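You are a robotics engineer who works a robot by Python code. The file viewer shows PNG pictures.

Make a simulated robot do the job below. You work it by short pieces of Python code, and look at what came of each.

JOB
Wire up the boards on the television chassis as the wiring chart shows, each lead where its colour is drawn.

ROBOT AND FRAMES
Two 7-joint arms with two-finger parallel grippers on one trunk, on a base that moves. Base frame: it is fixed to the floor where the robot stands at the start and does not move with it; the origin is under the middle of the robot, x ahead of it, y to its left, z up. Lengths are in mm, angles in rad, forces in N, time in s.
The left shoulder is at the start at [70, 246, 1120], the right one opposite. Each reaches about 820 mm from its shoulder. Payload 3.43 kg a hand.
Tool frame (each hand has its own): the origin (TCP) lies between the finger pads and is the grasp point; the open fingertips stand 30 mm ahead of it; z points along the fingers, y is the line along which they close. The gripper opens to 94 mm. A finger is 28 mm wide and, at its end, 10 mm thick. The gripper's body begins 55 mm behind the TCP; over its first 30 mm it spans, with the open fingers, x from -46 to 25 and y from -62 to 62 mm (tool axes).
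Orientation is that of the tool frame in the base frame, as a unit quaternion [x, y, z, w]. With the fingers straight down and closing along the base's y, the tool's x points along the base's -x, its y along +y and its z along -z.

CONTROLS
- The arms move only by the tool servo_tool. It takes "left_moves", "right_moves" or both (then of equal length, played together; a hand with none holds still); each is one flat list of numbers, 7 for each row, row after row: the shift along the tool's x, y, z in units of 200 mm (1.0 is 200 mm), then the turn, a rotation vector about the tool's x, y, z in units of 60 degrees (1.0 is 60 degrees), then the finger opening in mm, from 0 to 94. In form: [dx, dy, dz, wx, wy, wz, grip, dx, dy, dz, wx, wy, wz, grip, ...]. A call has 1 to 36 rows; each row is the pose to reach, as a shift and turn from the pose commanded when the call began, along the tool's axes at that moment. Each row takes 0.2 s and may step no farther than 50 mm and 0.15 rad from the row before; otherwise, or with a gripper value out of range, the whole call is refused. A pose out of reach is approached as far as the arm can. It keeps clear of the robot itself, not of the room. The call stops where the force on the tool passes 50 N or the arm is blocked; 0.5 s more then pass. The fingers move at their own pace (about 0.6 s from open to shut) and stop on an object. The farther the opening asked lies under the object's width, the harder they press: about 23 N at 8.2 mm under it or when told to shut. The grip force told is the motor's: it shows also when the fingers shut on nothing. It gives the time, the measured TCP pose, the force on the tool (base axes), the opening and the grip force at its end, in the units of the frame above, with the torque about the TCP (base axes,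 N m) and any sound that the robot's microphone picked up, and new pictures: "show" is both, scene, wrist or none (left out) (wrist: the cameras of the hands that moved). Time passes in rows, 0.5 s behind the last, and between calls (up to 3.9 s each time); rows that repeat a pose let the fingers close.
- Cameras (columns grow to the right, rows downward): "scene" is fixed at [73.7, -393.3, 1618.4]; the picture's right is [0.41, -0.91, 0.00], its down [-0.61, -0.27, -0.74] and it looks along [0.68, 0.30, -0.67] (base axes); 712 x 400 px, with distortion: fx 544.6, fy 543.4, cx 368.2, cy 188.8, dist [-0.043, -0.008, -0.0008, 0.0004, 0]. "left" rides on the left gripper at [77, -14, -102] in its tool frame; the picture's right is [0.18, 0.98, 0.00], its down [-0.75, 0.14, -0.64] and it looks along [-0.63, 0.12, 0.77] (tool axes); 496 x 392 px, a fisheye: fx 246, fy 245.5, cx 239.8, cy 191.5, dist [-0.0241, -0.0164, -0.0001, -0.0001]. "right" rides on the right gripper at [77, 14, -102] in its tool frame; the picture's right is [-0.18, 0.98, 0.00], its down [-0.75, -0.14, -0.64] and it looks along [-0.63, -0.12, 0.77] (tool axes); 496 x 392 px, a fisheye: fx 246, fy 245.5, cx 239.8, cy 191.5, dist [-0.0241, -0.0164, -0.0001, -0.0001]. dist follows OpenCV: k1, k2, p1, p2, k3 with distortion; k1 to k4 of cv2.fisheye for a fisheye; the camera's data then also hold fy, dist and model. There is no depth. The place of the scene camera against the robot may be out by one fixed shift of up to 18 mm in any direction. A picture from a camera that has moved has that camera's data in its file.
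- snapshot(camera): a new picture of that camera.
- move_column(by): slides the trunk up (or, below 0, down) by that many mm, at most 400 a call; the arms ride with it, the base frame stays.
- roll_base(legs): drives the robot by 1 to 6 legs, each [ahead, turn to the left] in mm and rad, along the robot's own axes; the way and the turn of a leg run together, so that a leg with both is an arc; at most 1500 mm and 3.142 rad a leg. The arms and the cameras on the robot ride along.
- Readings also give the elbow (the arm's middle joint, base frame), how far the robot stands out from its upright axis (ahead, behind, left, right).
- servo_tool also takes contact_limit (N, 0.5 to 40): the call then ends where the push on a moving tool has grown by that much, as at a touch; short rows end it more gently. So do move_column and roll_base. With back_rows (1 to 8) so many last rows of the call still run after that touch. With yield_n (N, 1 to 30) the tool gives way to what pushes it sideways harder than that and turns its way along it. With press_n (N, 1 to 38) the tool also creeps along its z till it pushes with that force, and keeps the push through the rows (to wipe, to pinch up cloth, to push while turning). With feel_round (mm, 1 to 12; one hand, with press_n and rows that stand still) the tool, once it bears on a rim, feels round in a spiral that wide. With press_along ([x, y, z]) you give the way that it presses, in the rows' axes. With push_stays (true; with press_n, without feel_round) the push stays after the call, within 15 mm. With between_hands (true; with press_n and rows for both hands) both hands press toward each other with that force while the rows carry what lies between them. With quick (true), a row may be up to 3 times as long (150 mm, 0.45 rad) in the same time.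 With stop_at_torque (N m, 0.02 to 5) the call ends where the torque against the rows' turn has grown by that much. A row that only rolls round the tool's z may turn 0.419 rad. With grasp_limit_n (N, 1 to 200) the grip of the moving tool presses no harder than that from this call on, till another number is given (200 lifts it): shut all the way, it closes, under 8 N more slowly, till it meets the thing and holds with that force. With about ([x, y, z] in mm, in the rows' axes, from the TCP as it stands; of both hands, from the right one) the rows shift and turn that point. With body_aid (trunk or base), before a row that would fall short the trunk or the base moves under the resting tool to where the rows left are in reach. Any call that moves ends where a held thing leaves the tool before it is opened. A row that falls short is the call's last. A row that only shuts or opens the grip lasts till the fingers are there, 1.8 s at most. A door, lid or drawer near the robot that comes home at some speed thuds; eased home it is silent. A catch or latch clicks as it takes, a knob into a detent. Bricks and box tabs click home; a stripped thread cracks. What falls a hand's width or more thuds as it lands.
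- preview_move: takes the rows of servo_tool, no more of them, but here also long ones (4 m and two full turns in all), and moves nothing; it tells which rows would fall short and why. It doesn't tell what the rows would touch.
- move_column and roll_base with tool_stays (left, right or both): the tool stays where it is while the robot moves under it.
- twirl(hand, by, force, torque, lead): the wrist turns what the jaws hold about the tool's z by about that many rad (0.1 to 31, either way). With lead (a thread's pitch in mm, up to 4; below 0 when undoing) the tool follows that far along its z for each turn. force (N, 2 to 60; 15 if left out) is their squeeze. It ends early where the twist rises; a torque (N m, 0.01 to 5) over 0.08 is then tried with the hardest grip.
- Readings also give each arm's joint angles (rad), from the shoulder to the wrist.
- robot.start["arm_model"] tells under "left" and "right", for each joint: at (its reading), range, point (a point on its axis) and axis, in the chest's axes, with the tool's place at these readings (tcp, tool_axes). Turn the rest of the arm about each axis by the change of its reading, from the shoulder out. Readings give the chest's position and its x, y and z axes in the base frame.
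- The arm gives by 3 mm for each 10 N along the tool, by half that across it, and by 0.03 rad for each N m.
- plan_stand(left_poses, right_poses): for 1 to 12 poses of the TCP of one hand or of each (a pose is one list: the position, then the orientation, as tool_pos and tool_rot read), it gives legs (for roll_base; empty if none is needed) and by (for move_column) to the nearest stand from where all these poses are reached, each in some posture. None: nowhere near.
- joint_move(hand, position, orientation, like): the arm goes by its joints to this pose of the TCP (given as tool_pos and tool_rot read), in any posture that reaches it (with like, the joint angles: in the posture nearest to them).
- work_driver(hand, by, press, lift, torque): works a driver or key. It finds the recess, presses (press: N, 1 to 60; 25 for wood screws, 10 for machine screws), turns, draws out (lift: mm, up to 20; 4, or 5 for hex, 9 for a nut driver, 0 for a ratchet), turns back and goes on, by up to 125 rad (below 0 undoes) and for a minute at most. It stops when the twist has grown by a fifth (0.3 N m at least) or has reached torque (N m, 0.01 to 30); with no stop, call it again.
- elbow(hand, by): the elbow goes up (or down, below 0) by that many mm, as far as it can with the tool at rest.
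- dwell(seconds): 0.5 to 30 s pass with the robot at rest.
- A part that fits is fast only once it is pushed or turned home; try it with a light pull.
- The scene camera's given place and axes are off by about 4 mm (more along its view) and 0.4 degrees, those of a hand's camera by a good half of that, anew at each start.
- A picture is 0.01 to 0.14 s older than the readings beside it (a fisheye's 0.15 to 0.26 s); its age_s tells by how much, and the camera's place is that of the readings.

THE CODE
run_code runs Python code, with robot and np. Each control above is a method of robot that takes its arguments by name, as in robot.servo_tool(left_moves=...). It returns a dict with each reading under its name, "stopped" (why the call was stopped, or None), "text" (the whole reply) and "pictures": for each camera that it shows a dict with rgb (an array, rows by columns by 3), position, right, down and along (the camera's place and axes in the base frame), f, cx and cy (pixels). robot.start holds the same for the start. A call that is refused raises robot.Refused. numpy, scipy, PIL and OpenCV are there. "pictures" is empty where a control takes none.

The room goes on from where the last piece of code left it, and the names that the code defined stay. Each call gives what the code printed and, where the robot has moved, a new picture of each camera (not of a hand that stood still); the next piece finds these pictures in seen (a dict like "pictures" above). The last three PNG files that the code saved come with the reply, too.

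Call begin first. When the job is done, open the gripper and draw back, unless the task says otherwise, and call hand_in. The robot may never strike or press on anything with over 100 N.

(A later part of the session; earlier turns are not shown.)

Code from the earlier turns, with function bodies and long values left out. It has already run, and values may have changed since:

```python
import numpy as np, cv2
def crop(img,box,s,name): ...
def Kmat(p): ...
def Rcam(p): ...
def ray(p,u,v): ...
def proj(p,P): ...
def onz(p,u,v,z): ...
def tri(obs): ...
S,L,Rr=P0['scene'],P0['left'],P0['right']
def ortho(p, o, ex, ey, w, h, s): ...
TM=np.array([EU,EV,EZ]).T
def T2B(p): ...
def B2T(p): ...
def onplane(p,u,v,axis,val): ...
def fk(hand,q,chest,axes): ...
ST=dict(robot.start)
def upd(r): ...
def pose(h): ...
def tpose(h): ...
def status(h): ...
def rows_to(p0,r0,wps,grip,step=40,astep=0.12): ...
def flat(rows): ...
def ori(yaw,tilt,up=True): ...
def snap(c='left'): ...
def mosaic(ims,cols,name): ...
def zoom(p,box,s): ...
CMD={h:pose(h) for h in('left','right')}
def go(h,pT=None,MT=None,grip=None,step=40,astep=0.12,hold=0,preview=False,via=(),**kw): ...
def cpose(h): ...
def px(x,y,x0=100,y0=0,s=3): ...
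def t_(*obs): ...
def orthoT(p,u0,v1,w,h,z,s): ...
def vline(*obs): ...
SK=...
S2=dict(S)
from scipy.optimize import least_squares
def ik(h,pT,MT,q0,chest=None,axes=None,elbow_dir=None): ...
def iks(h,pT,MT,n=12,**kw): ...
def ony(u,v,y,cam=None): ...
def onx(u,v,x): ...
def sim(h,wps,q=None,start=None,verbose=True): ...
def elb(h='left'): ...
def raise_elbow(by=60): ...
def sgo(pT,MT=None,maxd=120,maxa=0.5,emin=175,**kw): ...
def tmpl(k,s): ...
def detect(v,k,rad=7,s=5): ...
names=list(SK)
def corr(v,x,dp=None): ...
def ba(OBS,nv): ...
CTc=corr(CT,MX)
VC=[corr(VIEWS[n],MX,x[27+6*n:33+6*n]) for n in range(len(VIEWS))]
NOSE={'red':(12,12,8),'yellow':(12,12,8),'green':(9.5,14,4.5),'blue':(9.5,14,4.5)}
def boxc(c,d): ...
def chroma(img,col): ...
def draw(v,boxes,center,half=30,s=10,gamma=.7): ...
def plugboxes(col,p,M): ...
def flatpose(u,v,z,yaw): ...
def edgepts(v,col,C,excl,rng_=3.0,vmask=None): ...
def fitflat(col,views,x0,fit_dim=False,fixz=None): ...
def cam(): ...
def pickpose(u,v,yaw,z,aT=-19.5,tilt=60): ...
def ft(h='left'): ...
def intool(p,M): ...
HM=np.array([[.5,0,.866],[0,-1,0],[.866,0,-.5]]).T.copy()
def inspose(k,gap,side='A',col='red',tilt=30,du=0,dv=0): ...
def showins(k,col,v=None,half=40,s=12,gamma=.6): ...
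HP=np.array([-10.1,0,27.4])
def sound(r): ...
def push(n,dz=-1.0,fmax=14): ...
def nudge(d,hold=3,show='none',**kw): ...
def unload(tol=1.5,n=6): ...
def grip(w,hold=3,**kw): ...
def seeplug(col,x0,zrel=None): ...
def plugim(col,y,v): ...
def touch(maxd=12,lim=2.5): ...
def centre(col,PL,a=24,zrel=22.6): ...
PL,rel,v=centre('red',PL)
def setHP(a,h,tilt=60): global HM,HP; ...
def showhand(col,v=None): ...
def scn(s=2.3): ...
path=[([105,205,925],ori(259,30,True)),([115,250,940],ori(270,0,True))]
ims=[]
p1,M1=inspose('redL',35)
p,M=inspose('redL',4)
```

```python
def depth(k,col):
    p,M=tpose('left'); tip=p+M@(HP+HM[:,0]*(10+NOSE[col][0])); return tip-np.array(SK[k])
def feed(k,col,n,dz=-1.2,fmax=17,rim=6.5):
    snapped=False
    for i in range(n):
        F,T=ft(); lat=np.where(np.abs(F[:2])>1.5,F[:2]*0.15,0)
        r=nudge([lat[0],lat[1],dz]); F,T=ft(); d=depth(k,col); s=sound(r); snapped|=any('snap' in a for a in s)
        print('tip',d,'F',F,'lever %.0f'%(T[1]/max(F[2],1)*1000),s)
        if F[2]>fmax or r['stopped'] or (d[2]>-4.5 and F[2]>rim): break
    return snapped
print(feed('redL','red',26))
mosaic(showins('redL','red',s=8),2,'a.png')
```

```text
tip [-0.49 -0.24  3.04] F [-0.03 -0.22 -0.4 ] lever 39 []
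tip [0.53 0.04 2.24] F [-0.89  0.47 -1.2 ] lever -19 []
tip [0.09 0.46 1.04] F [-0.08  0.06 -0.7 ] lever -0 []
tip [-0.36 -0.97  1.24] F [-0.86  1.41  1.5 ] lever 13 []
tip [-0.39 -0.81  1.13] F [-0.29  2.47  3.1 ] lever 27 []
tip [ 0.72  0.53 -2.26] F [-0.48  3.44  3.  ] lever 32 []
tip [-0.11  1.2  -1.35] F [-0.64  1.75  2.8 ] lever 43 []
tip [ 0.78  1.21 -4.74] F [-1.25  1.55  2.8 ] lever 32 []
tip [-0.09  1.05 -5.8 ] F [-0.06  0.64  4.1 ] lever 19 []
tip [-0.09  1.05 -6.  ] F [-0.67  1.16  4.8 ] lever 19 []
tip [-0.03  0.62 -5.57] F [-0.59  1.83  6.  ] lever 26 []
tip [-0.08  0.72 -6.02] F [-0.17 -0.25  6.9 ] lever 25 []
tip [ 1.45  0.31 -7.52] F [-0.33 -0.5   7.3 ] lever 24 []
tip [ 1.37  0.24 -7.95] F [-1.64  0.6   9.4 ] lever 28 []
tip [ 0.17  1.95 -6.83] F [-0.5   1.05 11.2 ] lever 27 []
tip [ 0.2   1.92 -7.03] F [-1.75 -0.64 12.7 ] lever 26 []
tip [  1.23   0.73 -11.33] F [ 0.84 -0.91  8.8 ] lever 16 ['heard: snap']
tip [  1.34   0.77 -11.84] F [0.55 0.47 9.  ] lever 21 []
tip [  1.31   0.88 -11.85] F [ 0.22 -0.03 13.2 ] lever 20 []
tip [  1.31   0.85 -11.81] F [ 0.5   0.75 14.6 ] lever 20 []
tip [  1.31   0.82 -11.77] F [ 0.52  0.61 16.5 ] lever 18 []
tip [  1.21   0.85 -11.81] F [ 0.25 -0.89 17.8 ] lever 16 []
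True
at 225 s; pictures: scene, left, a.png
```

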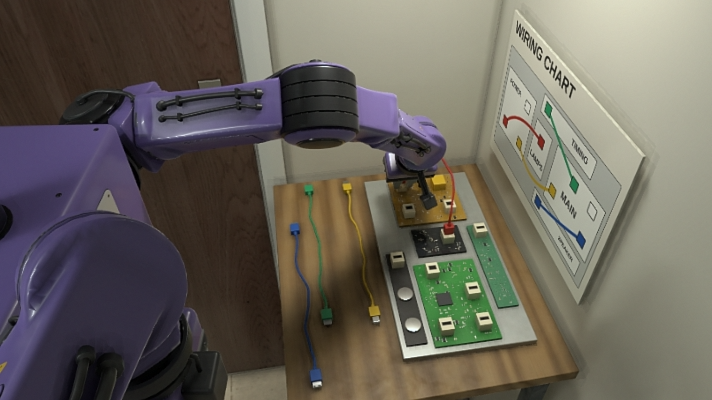

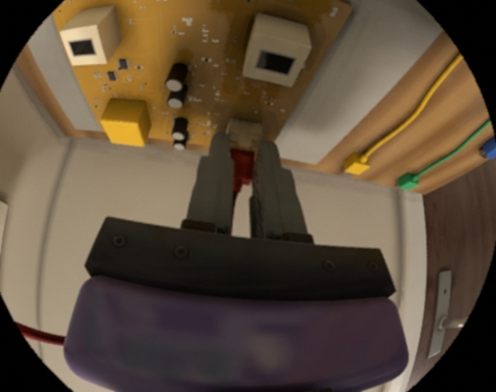

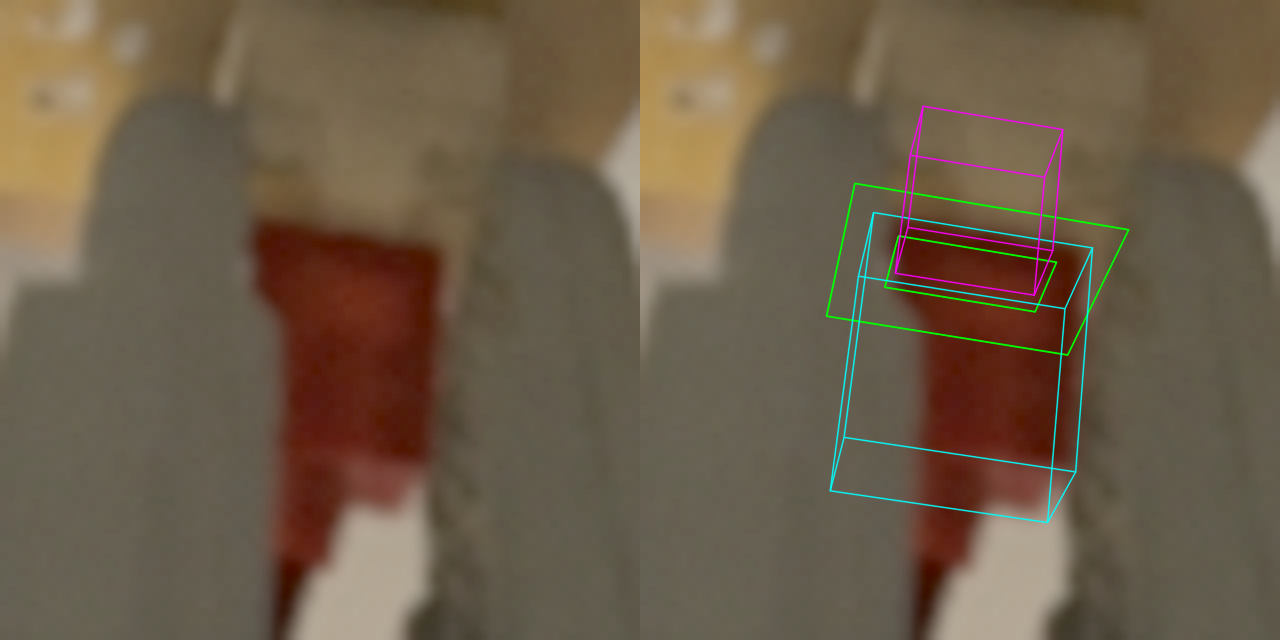

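```python
def pulltest():
    unload(2.0); z0=tpose('left')[0][2]; tot=0
    for i in range(4):
        r=nudge([0,0,0.7]); tot+=.7
        if ft()[0][2]<-2.5: break
    print('pull',ft()[0],'dz',round(tpose('left')[0][2]-z0,1),sound(r)); nudge([0,0,-tot])
pulltest(); grip(32); CMD['left']=pose('left')
ims=showins('redL','red',s=8)[:1]
nudge([28,0,22],hold=1,step=8); print(ft()[0]); ims.append(zoom(snap(),(100,40,400,300),2))
nudge([15,-50,15],hold=1,step=10); print(ft()[0]); ims.append(scn())
nudge([20,-60,20],hold=1,step=15); status('left'); ims.append(scn()); mosaic(ims,2,'a.png')
```

```text
unloaded [ 87.28 277.89 887.  ] [ 1.  -0.3 -0.7]
pull [-0.39 -0.58 -2.7 ] dz 0.1 []
grip 31.9 0.0 [-0.47 -0.17 -0.5 ]
[ 0.06 -0.64 -0.7 ]
[-0.69 -0.14 -0.2 ]
left T [149.74 168.79 945.1 ] z [-0.5   0.01 -0.87] x [ 0.87 -0.01 -0.5 ] w 31.9 gf 0.0 F [ 0.89 -0.11 -1.  ] elb [ 398.   28. 1374.] q [ 2.33 -0.33 -0.46  2.12  0.16 -0.39  1.63] stop None
at 238 s; pictures: scene, left, a.png
```

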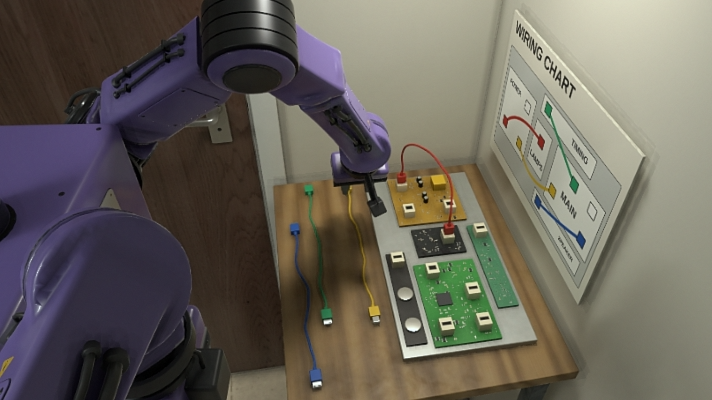

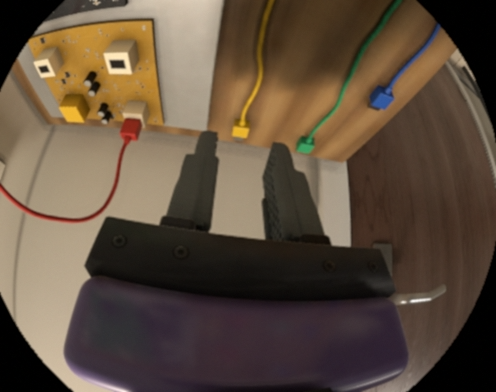

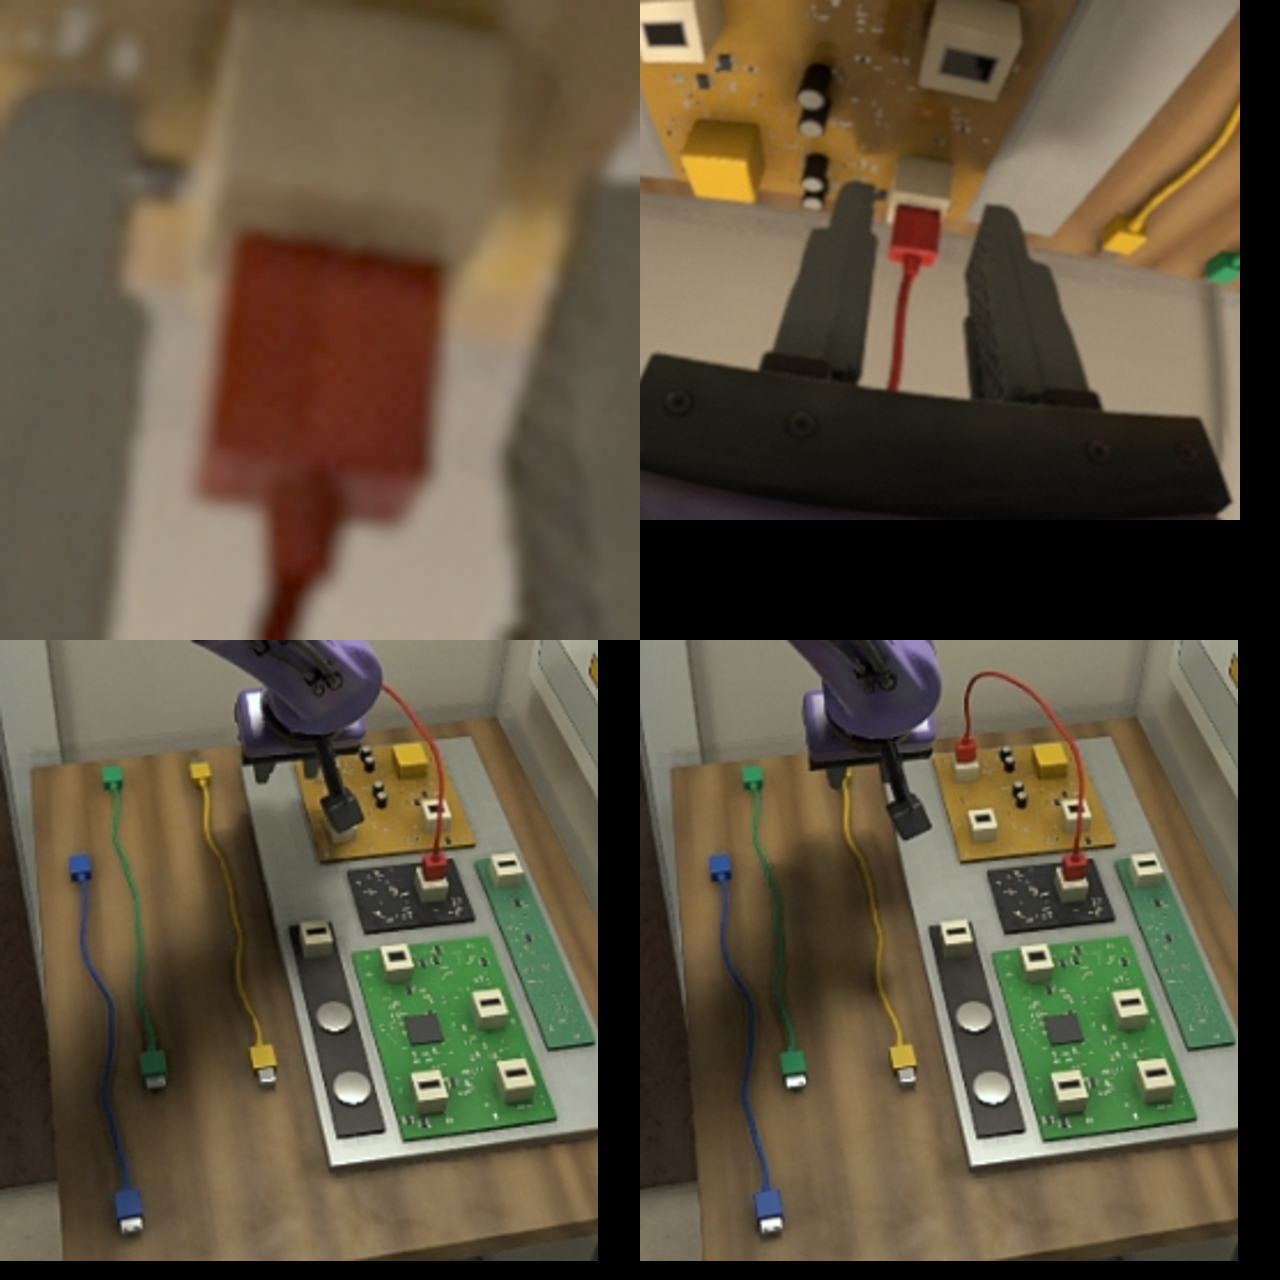

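```python
def detS(v,k,rad=8,s=4):
    P=np.array(SK[k]); w=19+2*rad; g=orthoT(v,P[0]-w/2,P[1]+w/2,w,w,P[2],s).astype(np.float32).mean(2)
    c=cv2.matchTemplate(g,tmpl(k,s),cv2.TM_CCOEFF_NORMED); j,i=np.unravel_index(c.argmax(),c.shape)
    return proj(v,T2B(P+[i/s-rad,-(j/s-rad),0])),c.max()
ob={k:detS(S2,k) for k in names}
def f(x): 
    c=corr(S,x); return np.r_[np.ravel([(proj(c,T2B(SK[k]))-ob[k][0])/.3 for k in names]),x[:3]/12,x[3:]/.007]
s=least_squares(f,np.zeros(6)); SX=s.x; print(SX,np.abs(s.fun[:20]).max()*.3)
def scam(): return corr(snap('scene'),SX)
SH=[]
def rec():
    v=scam(); t,Rt,pts,ax=fk('left',np.array(ST['left_joint angles']),np.array(ST['chest position']),ST['chest axes'])
    p,r=pose('left'); W=p-190*r.as_matrix()[:,2]; SH.append((v,W,ax,p,r.as_matrix())); print('fk err',(t-p)@TM,'j6 axis',ax[5]@TM)
def wristim(i,s=4,half=70):
    v,W,ax,p,M=SH[i]; c=np.round(proj(v,W)).astype(int); x0,y0=c-half; im=zoom(v,(x0,y0,x0+2*half,y0+2*half),s).copy()
    P=lambda X:tuple(int(a) for a in (proj(v,X)-[x0,y0]+.5)*s)
    for a,cl in((ax[4],(255,0,0)),(ax[5],(0,255,0)),(ax[6],(0,128,255))):
        cv2.line(im,P(W-60*a),P(W+60*a),cl,1); cv2.circle(im,P(W+60*a),4,cl,-1)
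    d=np.linalg.norm(W-v['position'])
    for rr in(40,60,80): cv2.circle(im,P(W),int(rr*544/((W-v['position'])@v['along'])*s),(255,255,0),1)
    return im
raise_elbow(); rec()
sgo([330,190,950],ori(180,25,False)); status('left'); rec()
sgo([400,290,950],ori(180,30,False)); status('left'); rec()
sgo([400,360,950],ori(180,30,False),hold=1); status('left'); rec()
mosaic([wristim(i) for i in range(4)],2,'a.png')
```

```text
[  0.86   0.02 -13.06  -0.     0.01   0.  ] 0.1531581276279326
  elbow [ 398.   28. 1374.] -> [ 297.   25. 1409.]
fk err [-1.28  0.07  0.33] j6 axis [ 0.71 -0.68  0.16]
left T [329.11 190.13 948.3 ] z [-0.42 -0.   -0.91] x [ 0.91 -0.   -0.42] w 31.9 gf 0.0 F [-0.64 -0.06  1.  ] elb [ 356.   17. 1403.] q [ 2.46 -0.12  0.13  1.97 -0.41 -0.86  2.65] stop None
fk err [ 0.39  0.26 -0.04] j6 axis [ 0.59 -0.76  0.28]
left T [400.2  289.75 949.9 ] z [-0.5  -0.01 -0.86] x [ 0.86 -0.   -0.5 ] w 31.9 gf 0.1 F [-0.66 -0.28  0.3 ] elb [ 388.   59. 1334.] q [ 2.17 -0.22  0.16  1.38 -0.21 -1.27  2.69] stop None
fk err [ 0.09 -0.11 -0.11] j6 axis [ 0.58 -0.78  0.25]
left T [399.69 358.92 948.5 ] z [-0.5   0.   -0.87] x [ 0.87  0.   -0.5 ] w 31.9 gf 0.1 F [-0.19 -0.47  0.5 ] elb [ 386.   86. 1273.] q [ 1.94 -0.19  0.11  0.95 -0.13 -1.47  2.62] stop None
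fk err [-0.73  1.87  0.16] j6 axis [ 0.63 -0.75  0.22]
at 246 s; pictures: scene, left, a.png
```

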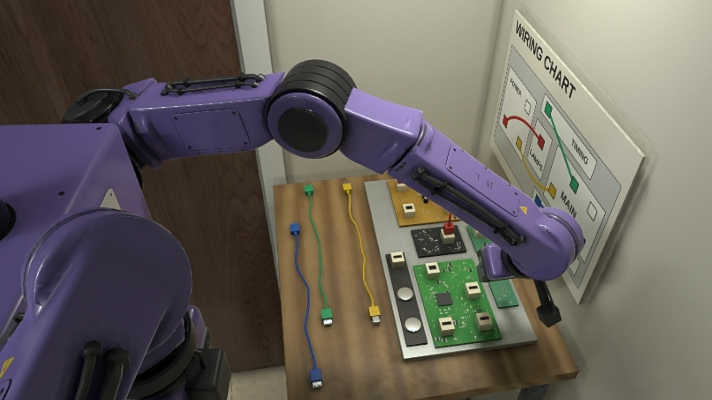

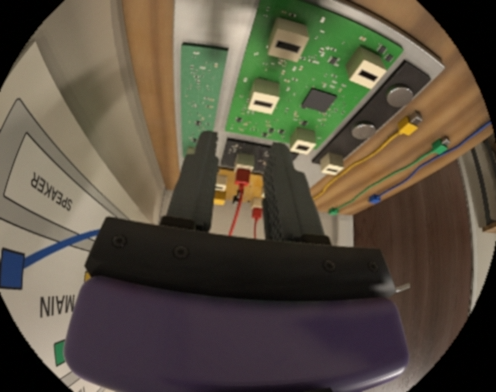

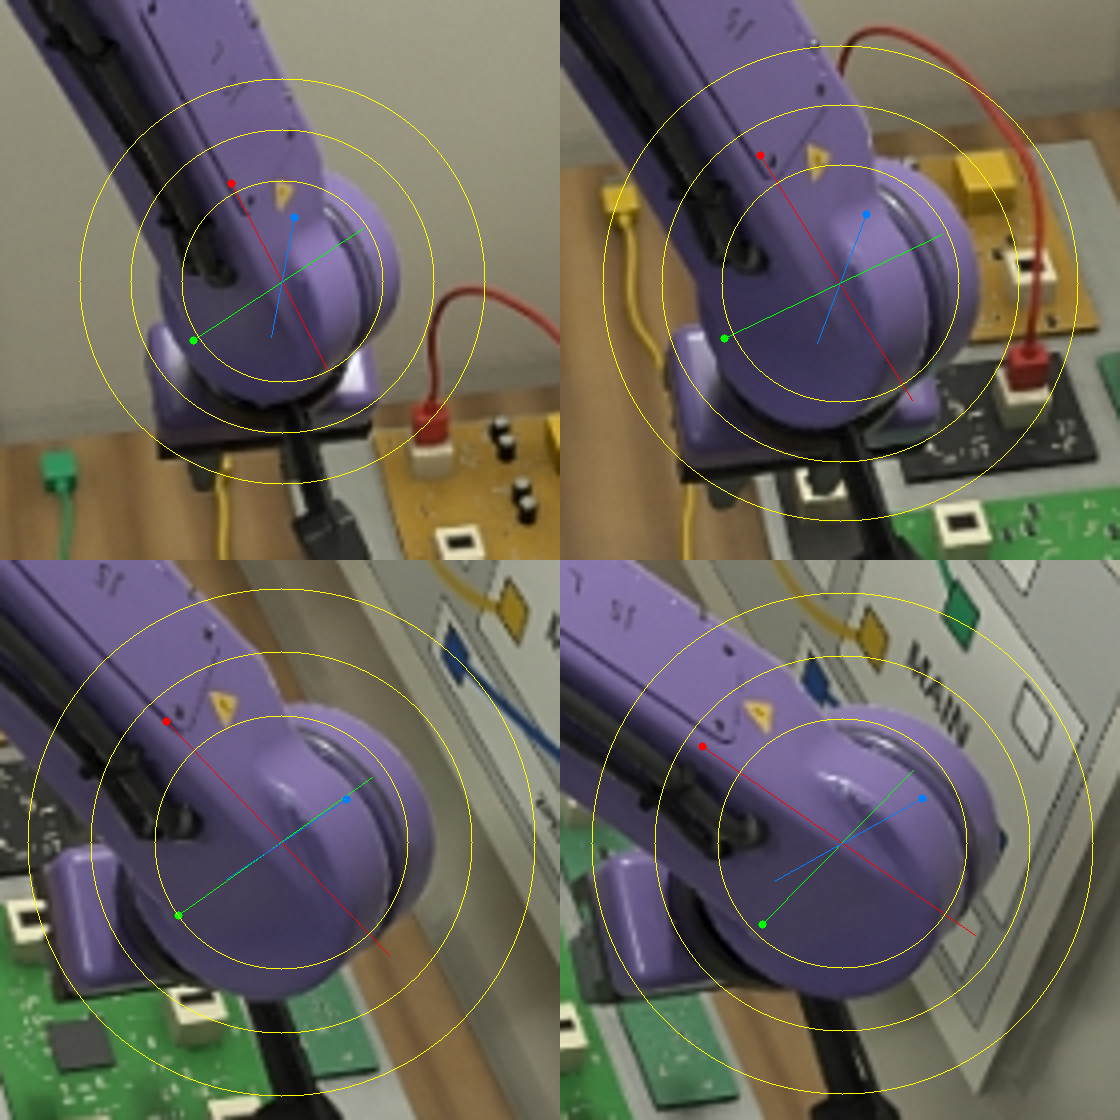

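```python
v=cam(); SC=corr(S,SX)
print(t_((v,(13,268)),(SC,(581,240.3))),t_((v,(34,43)),(SC,(578,303))),t_((VC[4],(44.5,353)),(SC,(552,190.5))))
sgo([330,190,960],ori(180,20,False)); status('left')
v=cam(); sv=scam()
mosaic([zoom(v,(0,0,496,392),2),zoom(sv,(330,100,530,296),4)],2,'a.png')
```

```text
(array([ 422.42,  471.56, 1016.68]), [1.3, 1.3]) (array([469.2 , 473.13, 918.82]), [0.2, 0.2]) (array([ 313.92,  472.36, 1021.87]), [0.3, 0.3])
left T [328.83 190.44 959.7 ] z [-0.35  0.   -0.94] x [ 0.94 -0.   -0.35] w 31.9 gf 0.0 F [-0.78  0.64 -0.2 ] elb [ 329.   11. 1418.] q [ 2.51 -0.04  0.14  2.   -0.41 -0.82  2.58] stop None
at 248 s; pictures: scene, left, a.png
```

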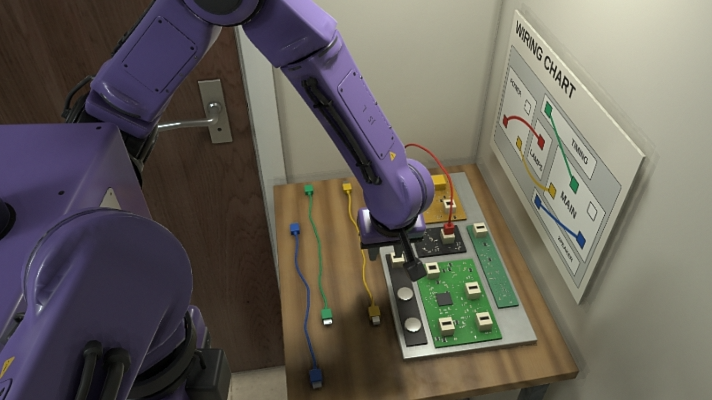

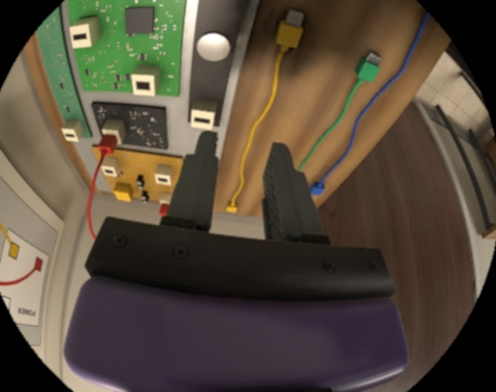

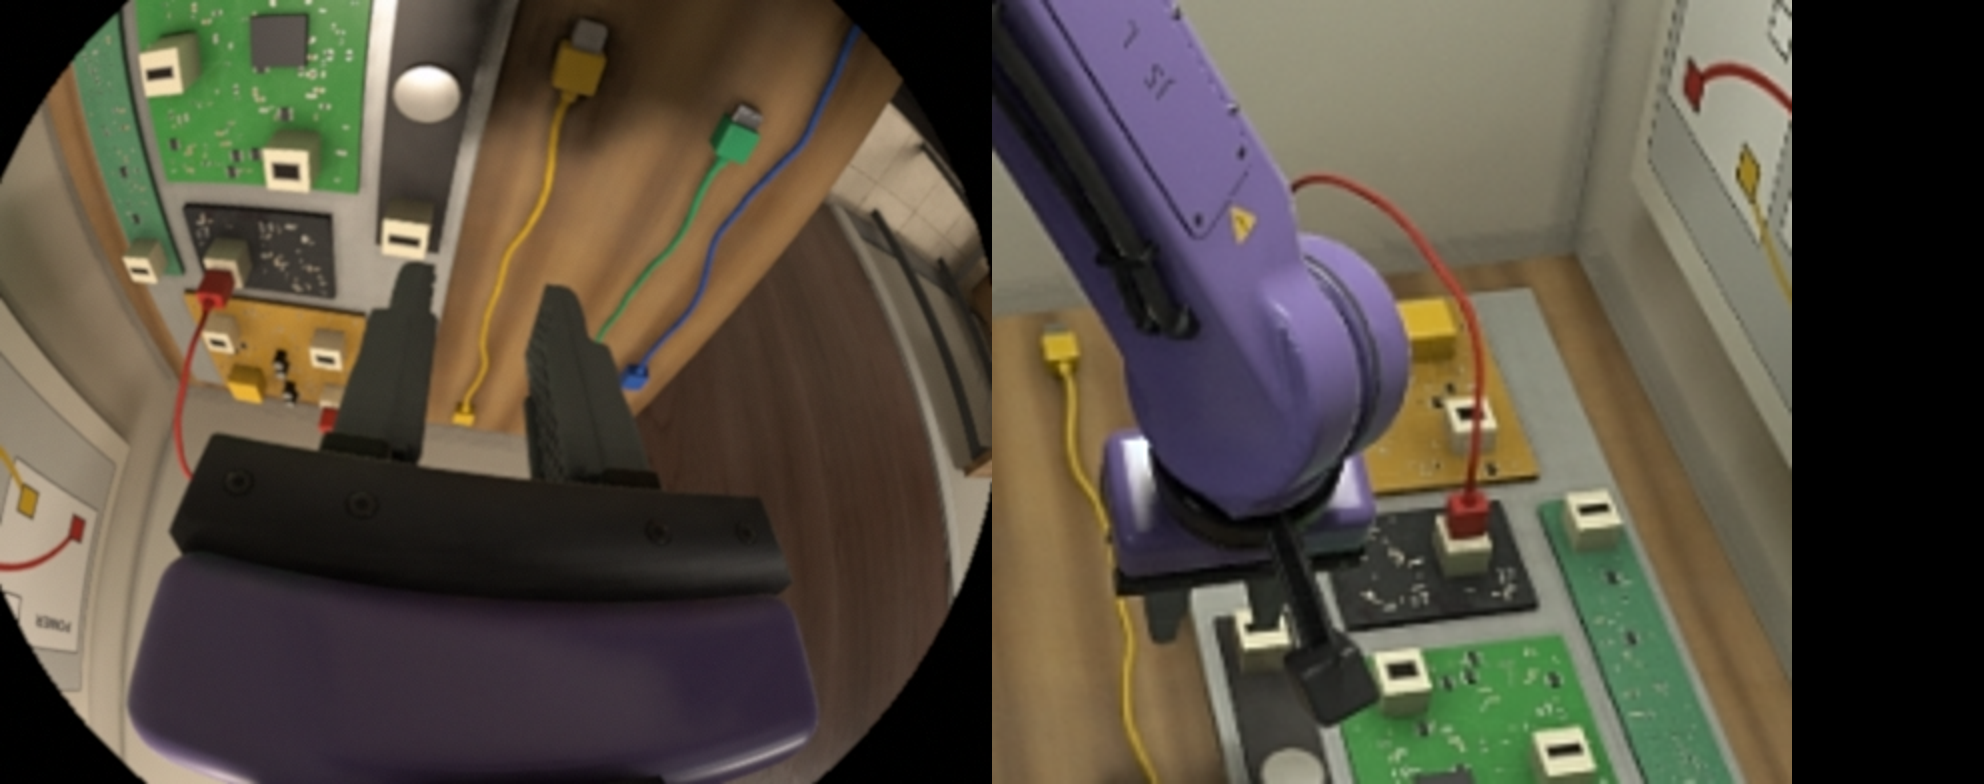

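```python
DIMS={'red':11.,'yellow':11.,'green':10.,'blue':10.}
path=[([330,200,965],ori(0,15,True)),([340,130,935],ori(0,45,True)),([331,81,890],ori(0,60,True))]
sim('left',path)
for p,M in path:
    sgo(p,M,maxa=0.25,maxd=70,grip=34); status('left')
nudge([0,0,0]); DIM=np.array([20,18,10.]); ZP=825.5
PL,rel,v=seeplug('green',(358,81,ZP,0)); mosaic([plugim('green',PL,v)],1,'a.png')
```

```text
sim [330. 200. 965.] q [ 2.56  0.62  0.13  2.03 -0.41 -0.71  2.16] elb [ 146.   -0. 1382.] wr [ 281.  200. 1149.] cam [ 378.  214. 1083.]
  sim [340. 130. 935.] q [ 2.67  1.26 -0.07  2.17 -0.44 -0.67  1.79] elb [  23.  -74. 1263.] wr [ 206.  130. 1069.] cam [ 322.  144. 1061.]
  sim [331.  81. 890.] q [ 2.93  1.47 -0.57  2.12 -0.14 -0.74  1.27] elb [   5. -109. 1209.] wr [166.  81. 985.] cam [ 281.   95. 1007.]
  min lim 0.03 elb_u 5 wr_u 166 cam_u 281 q6 0.64 err 0.0
left T [330.58 200.68 967.  ] z [ 0.26  0.   -0.97] x [ 0.97 -0.    0.26] w 34.0 gf 0.1 F [ 0.39  0.22 -0.1 ] elb [ 146.    1. 1384.] q [ 2.56  0.62  0.13  2.03 -0.41 -0.71  2.17] stop None
  elbow [ 146.    1. 1384.] -> [ 220.    6. 1415.]
  elbow [ 168.   -5. 1398.] -> [ 210.    4. 1416.]
  elbow [ 154.   -3. 1389.] -> [ 204.   10. 1407.]
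left T [340.6  130.49 934.7 ] z [ 0.71 -0.   -0.71] x [0.71 0.   0.71] w 34.0 gf 0.2 F [-0.86 -0.03  0.5 ] elb [ 158.    9. 1376.] q [ 2.51  0.55 -0.22  2.17  0.99 -0.75  0.68] stop None
  elbow [ 158.    9. 1376.] -> [ 178.   17. 1388.]
  elbow [ 139.   23. 1353.] -> [ 176.   38. 1359.]
left T [330.25  80.61 890.6 ] z [ 0.87 -0.   -0.5 ] x [ 0.5  -0.    0.87] w 34.0 gf 0.1 F [ 0.28 -0.3   0.3 ] elb [ 139.   43. 1319.] q [ 2.23  0.63 -0.29  2.13  1.31 -1.07  0.33] stop None
  plug [358.95  82.85 825.5    0.47] rms 0.34 52 rel [ 27.44   2.32 -65.34]
at 264 s; pictures: scene, left, a.png
```

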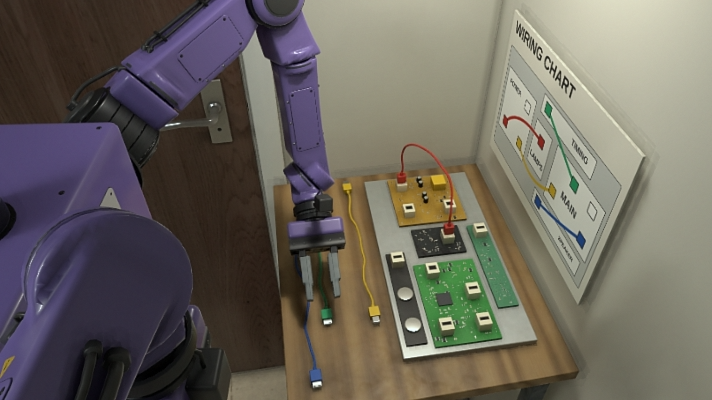

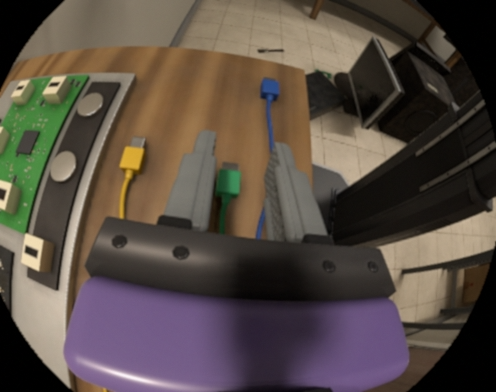

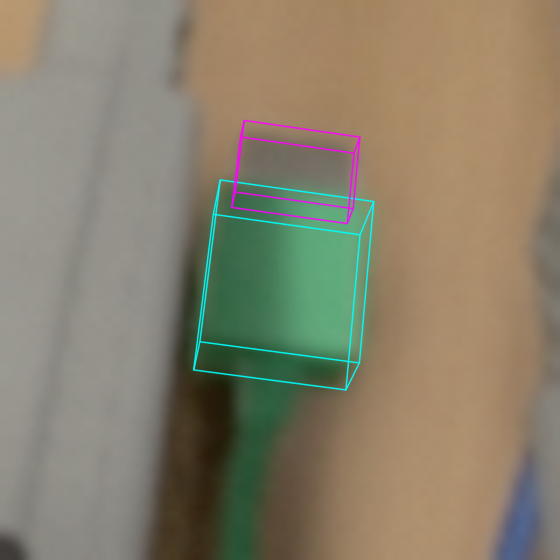

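```python
raise_elbow(20)
p,M=pickpose(PL[0],PL[1],0.3,856,-24); go('left',p,M,step=6,hold=3,grip=28,show='none'); status('left')
PL,rel,v=seeplug('green',PL); ims=[zoom(v,(160,110,330,240),5)]
p,M=pickpose(PL[0],PL[1],0.3,852,-24); go('left',p,M,step=6,hold=1,show='none')
touch()
PL,rel,v=centre('green',PL,24,23.1); status('left')
print(fitflat('green',[v],PL[:4],True,fixz=PL[2]))
mosaic(ims+[plugim('green',PL,v)],2,'a.png')
```

```text
elbow [ 139.   43. 1319.] -> [ 139.   43. 1319.]
left T [335.04  84.04 857.5 ] z [ 0.86  0.01 -0.5 ] x [0.5  0.   0.86] w 28.2 gf 0.0 F [ 0.83 -0.19  0.3 ] elb [ 136.   60. 1286.] q [ 2.08  0.66 -0.19  2.05  1.33 -1.04  0.28] stop None
  plug [357.25  81.15 825.5    2.06] rms 0.32 63 rel [ 22.32  -0.03 -30.88]
  stopped: stopped in row 7 (left hand): the force on the tool changed by as much as was asked; the c
  touch True 847.6 F [0.08 0.67 4.5 ] T [ 0.01 -0.1   0.02] lever [22.18  1.31]
  after [331.91  81.31 847.2 ] [0.33 0.14 0.9 ]
  plug [359.14  81.95 826.5    1.8 ] rms 0.35 64 rel [ 26.05   1.6  -23.1 ]
  shift [2.07 0.84]
  plug [359.87  82.2  824.56   2.16] rms 0.32 65 rel [ 23.73   1.1  -23.1 ]
left T [335.77  80.8  848.4 ] z [ 0.87  0.   -0.5 ] x [0.5  0.   0.87] w 28.2 gf 0.2 F [-1.63 -0.48 -0.3 ] elb [ 132.   59. 1277.] q [ 2.05  0.68 -0.17  2.03  1.33 -1.04  0.27] stop None
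(array([359.3 ,  82.35, 824.56,   3.6 ,  17.65,  17.31,  16.22]), np.float64(0.23760006069334907), 65)
at 272 s; pictures: scene, left, a.png
```

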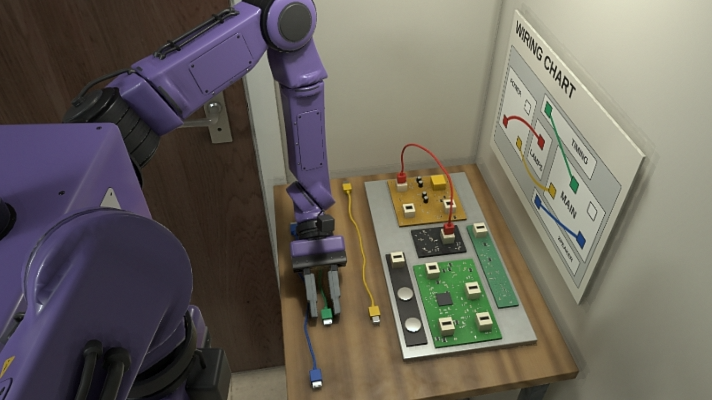

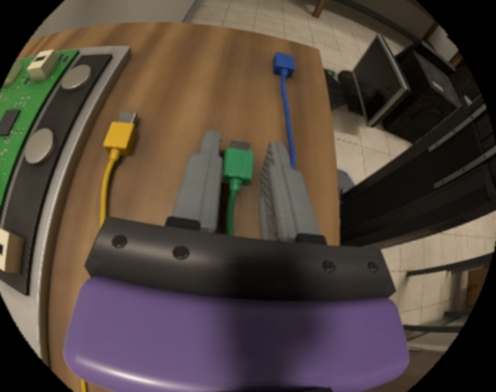

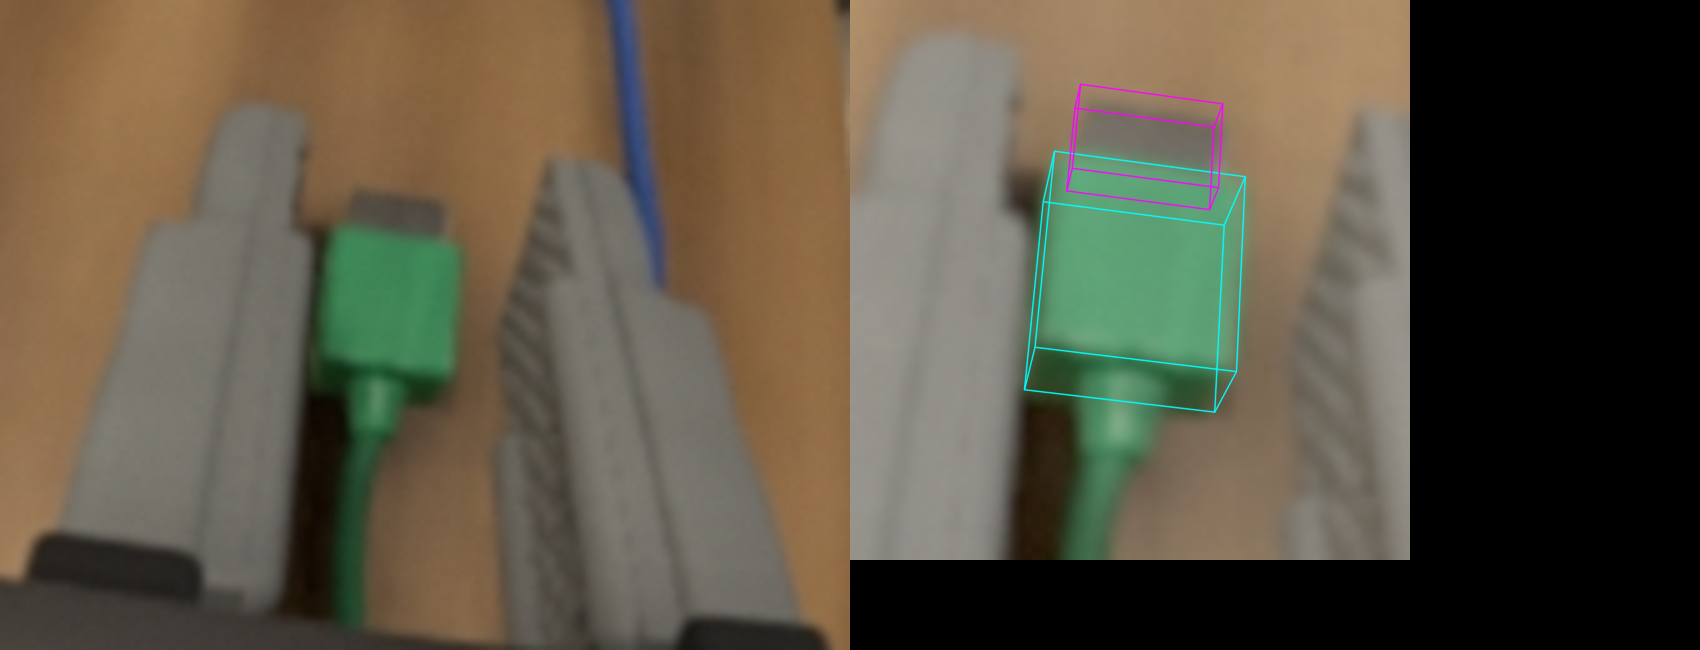

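```python
DIM=np.array([20,18,11.]); ZP=826; NOSE['green']=NOSE['blue']=(9,14,4.5)
nudge([-0.3,0.5,0.4]); grip(0,4); setHP(22.8,22.4); ims=[showhand('green')]
nudge([5,0,25],hold=1,step=8); ims.append(showhand('green')); status('left')
sc_=[]
path=[([420,88,885],ori(0,55,True)),([520,92,895],ori(0,45,True))]
for p,M in path:
    sgo(p,M,maxa=0.25,maxd=60,step=12,emin=150); status('left'); sc_.append(scn())
mosaic(ims+sc_,2,'a.png')
```

```text
grip 17.0 22.7 [-0.8  -1.39  0.1 ]
left T [341.2   81.76 872.9 ] z [ 0.87  0.   -0.5 ] x [0.5  0.   0.87] w 17.0 gf 22.7 F [ 0.06 -0.64  0.4 ] elb [ 137.   51. 1302.] q [ 2.15  0.66 -0.22  2.1   1.32 -1.03  0.3 ] stop None
  elbow [ 137.   51. 1302.] -> [ 137.   53. 1299.]
left T [418.93  86.68 885.7 ] z [ 0.82 -0.   -0.57] x [ 0.57 -0.    0.82] w 17.0 gf 22.6 F [ 0.44 -0.05  0.  ] elb [ 169.   63. 1317.] q [ 2.17  0.55 -0.01  2.2   1.47 -0.76  0.18] stop None
left T [519.51  92.42 894.3 ] z [ 0.71 -0.   -0.71] x [0.71 0.   0.71] w 17.0 gf 23.4 F [ 0.03  0.22 -0.5 ] elb [ 237.   77. 1331.] q [ 2.15  0.34  0.33  2.21  1.84 -0.39 -0.04] stop None
at 282 s; pictures: scene, left, a.png
```

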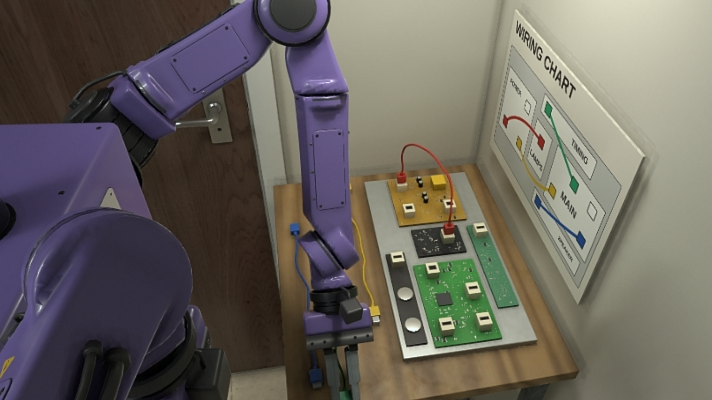

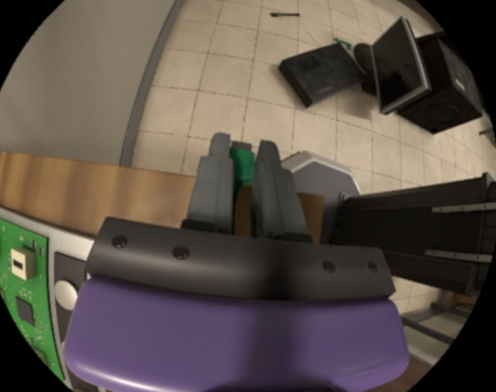

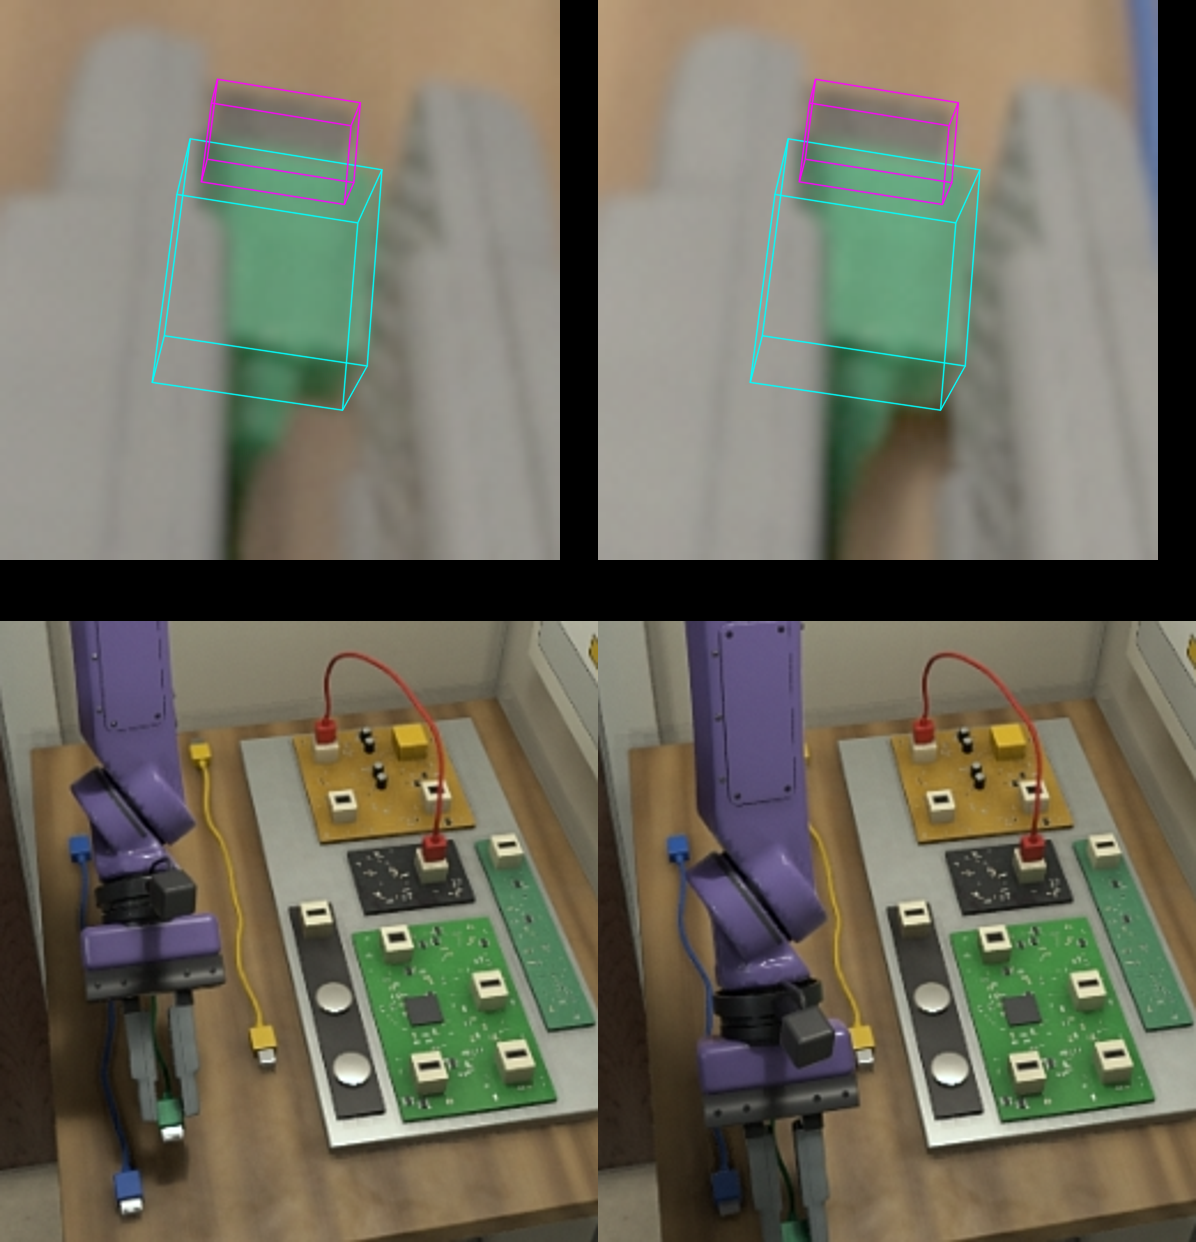

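```python
pg,Mg=inspose('grnR',45,col='green'); print(pg)
path=[([590,105,900],ori(0,52,True)),([650,125,905],ori(5,55,True)),([600,215,930],ori(10,45,True)),([510,290,950],ori(5,20,True)),([430,330,950],ori(180,10,False)),(pg,Mg)]
sim('left',path)
for p,M in path[:2]:
    sgo(p,M,maxa=0.25,maxd=70,step=12,emin=150); status('left')
print(B2T(ST['right_tool_pos']))
```

```text
[384.99 341.61 940.61]
  sim [590. 105. 900.] q [ 2.03  0.27  0.48  2.08  1.94 -0.42 -0.05] elb [ 263.   94. 1302.] wr [ 440.  105. 1017.] cam [ 557.  119. 1023.]
  sim [650. 125. 905.] q [ 1.97  0.13  0.58  1.95  2.22 -0.45 -0.14] elb [ 304.   98. 1290.] wr [ 495.  112. 1014.] cam [ 609.  136. 1026.]
  sim [600. 215. 930.] q [ 2.11  0.18  0.5   1.81  1.35 -0.25  0.75] elb [ 285.   85. 1325.] wr [ 468.  192. 1064.] cam [ 580.  226. 1056.]
  sim [510. 290. 950.] q [ 2.27 -0.27 -0.    1.52  1.01 -0.84  1.65] elb [ 398.   42. 1356.] wr [ 445.  284. 1129.] cam [ 546.  308. 1072.]
  sim [430. 330. 950.] q [ 2.1  -0.48 -0.32  1.25  0.75 -1.15  2.  ] elb [ 446.   41. 1307.] wr [ 463.  330. 1137.] cam [ 523.  344. 1037.]
  sim [384.99 341.61 940.61] q [ 1.92 -0.57 -0.52  1.12  0.58 -1.28  2.2 ] elb [ 464.   45. 1263.] wr [ 480.  341. 1105.] cam [503. 355. 991.]
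  min lim -0.16 elb_u 242 wr_u 399 cam_u 503 q6 0.10 err 0.1
left T [589.61 105.38 898.7 ] z [ 0.79 -0.   -0.62] x [ 0.62 -0.    0.79] w 17.0 gf 23.0 F [-0.42  1.    1.  ] elb [ 261.   92. 1302.] q [ 2.03  0.27  0.48  2.08  1.94 -0.42 -0.05] stop None
left T [649.73 124.47 904.4 ] z [ 0.81  0.07 -0.58] x [0.57 0.05 0.82] w 17.0 gf 22.9 F [ 0.53  0.25 -0.3 ] elb [ 301.   97. 1293.] q [ 1.98  0.13  0.58  1.95  2.23 -0.45 -0.14] stop None
[ 703.01  -53.03 1196.7 ]
at 286 s; pictures: scene, left
```

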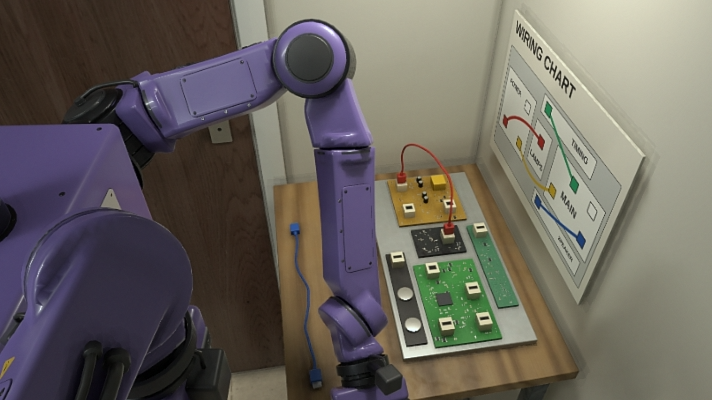

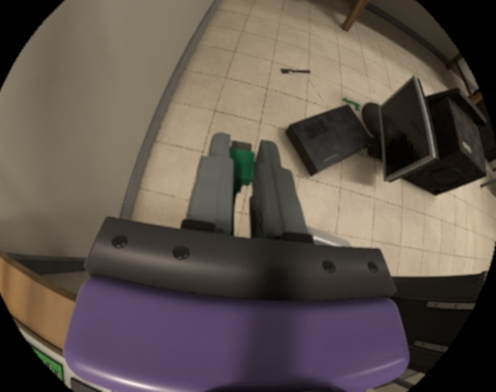

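```python
rv=snap('right'); crop(rv['rgb'],(310,30,496,220),5,'a.png')
path=[([610,215,925],ori(-5,50,True)),([560,275,945],ori(-10,30,True)),([490,315,955],ori(-10,10,True)),([430,335,950],ori(180,10,False)),(pg,Mg)]
sim('left',path)
```

```text
sim [610. 215. 925.] q [ 2.06  0.09  0.4   1.65  1.19 -0.63  0.96] elb [ 312.   89. 1312.] wr [ 465.  228. 1047.] cam [ 582.  232. 1049.]
  sim [560. 275. 945.] q [ 2.18 -0.17  0.14  1.43  0.98 -0.91  1.44] elb [ 376.   63. 1338.] wr [ 466.  292. 1110.] cam [ 578.  286. 1072.]
  sim [490. 315. 955.] q [ 2.18 -0.31 -0.09  1.32  0.83 -1.05  1.68] elb [ 409.   50. 1334.] wr [ 458.  321. 1142.] cam [ 549.  319. 1069.]
  sim [430. 335. 950.] q [ 2.09 -0.46 -0.31  1.22  0.72 -1.16  2.02] elb [ 442.   45. 1305.] wr [ 463.  335. 1137.] cam [ 523.  349. 1037.]
  sim [384.99 341.61 940.61] q [ 1.93 -0.55 -0.5   1.12  0.56 -1.28  2.21] elb [ 463.   46. 1264.] wr [ 480.  341. 1105.] cam [503. 355. 991.]
  min lim -0.15 elb_u 268 wr_u 458 cam_u 503 q6 0.27 err 0.0
at 286 s; pictures: a.png
```

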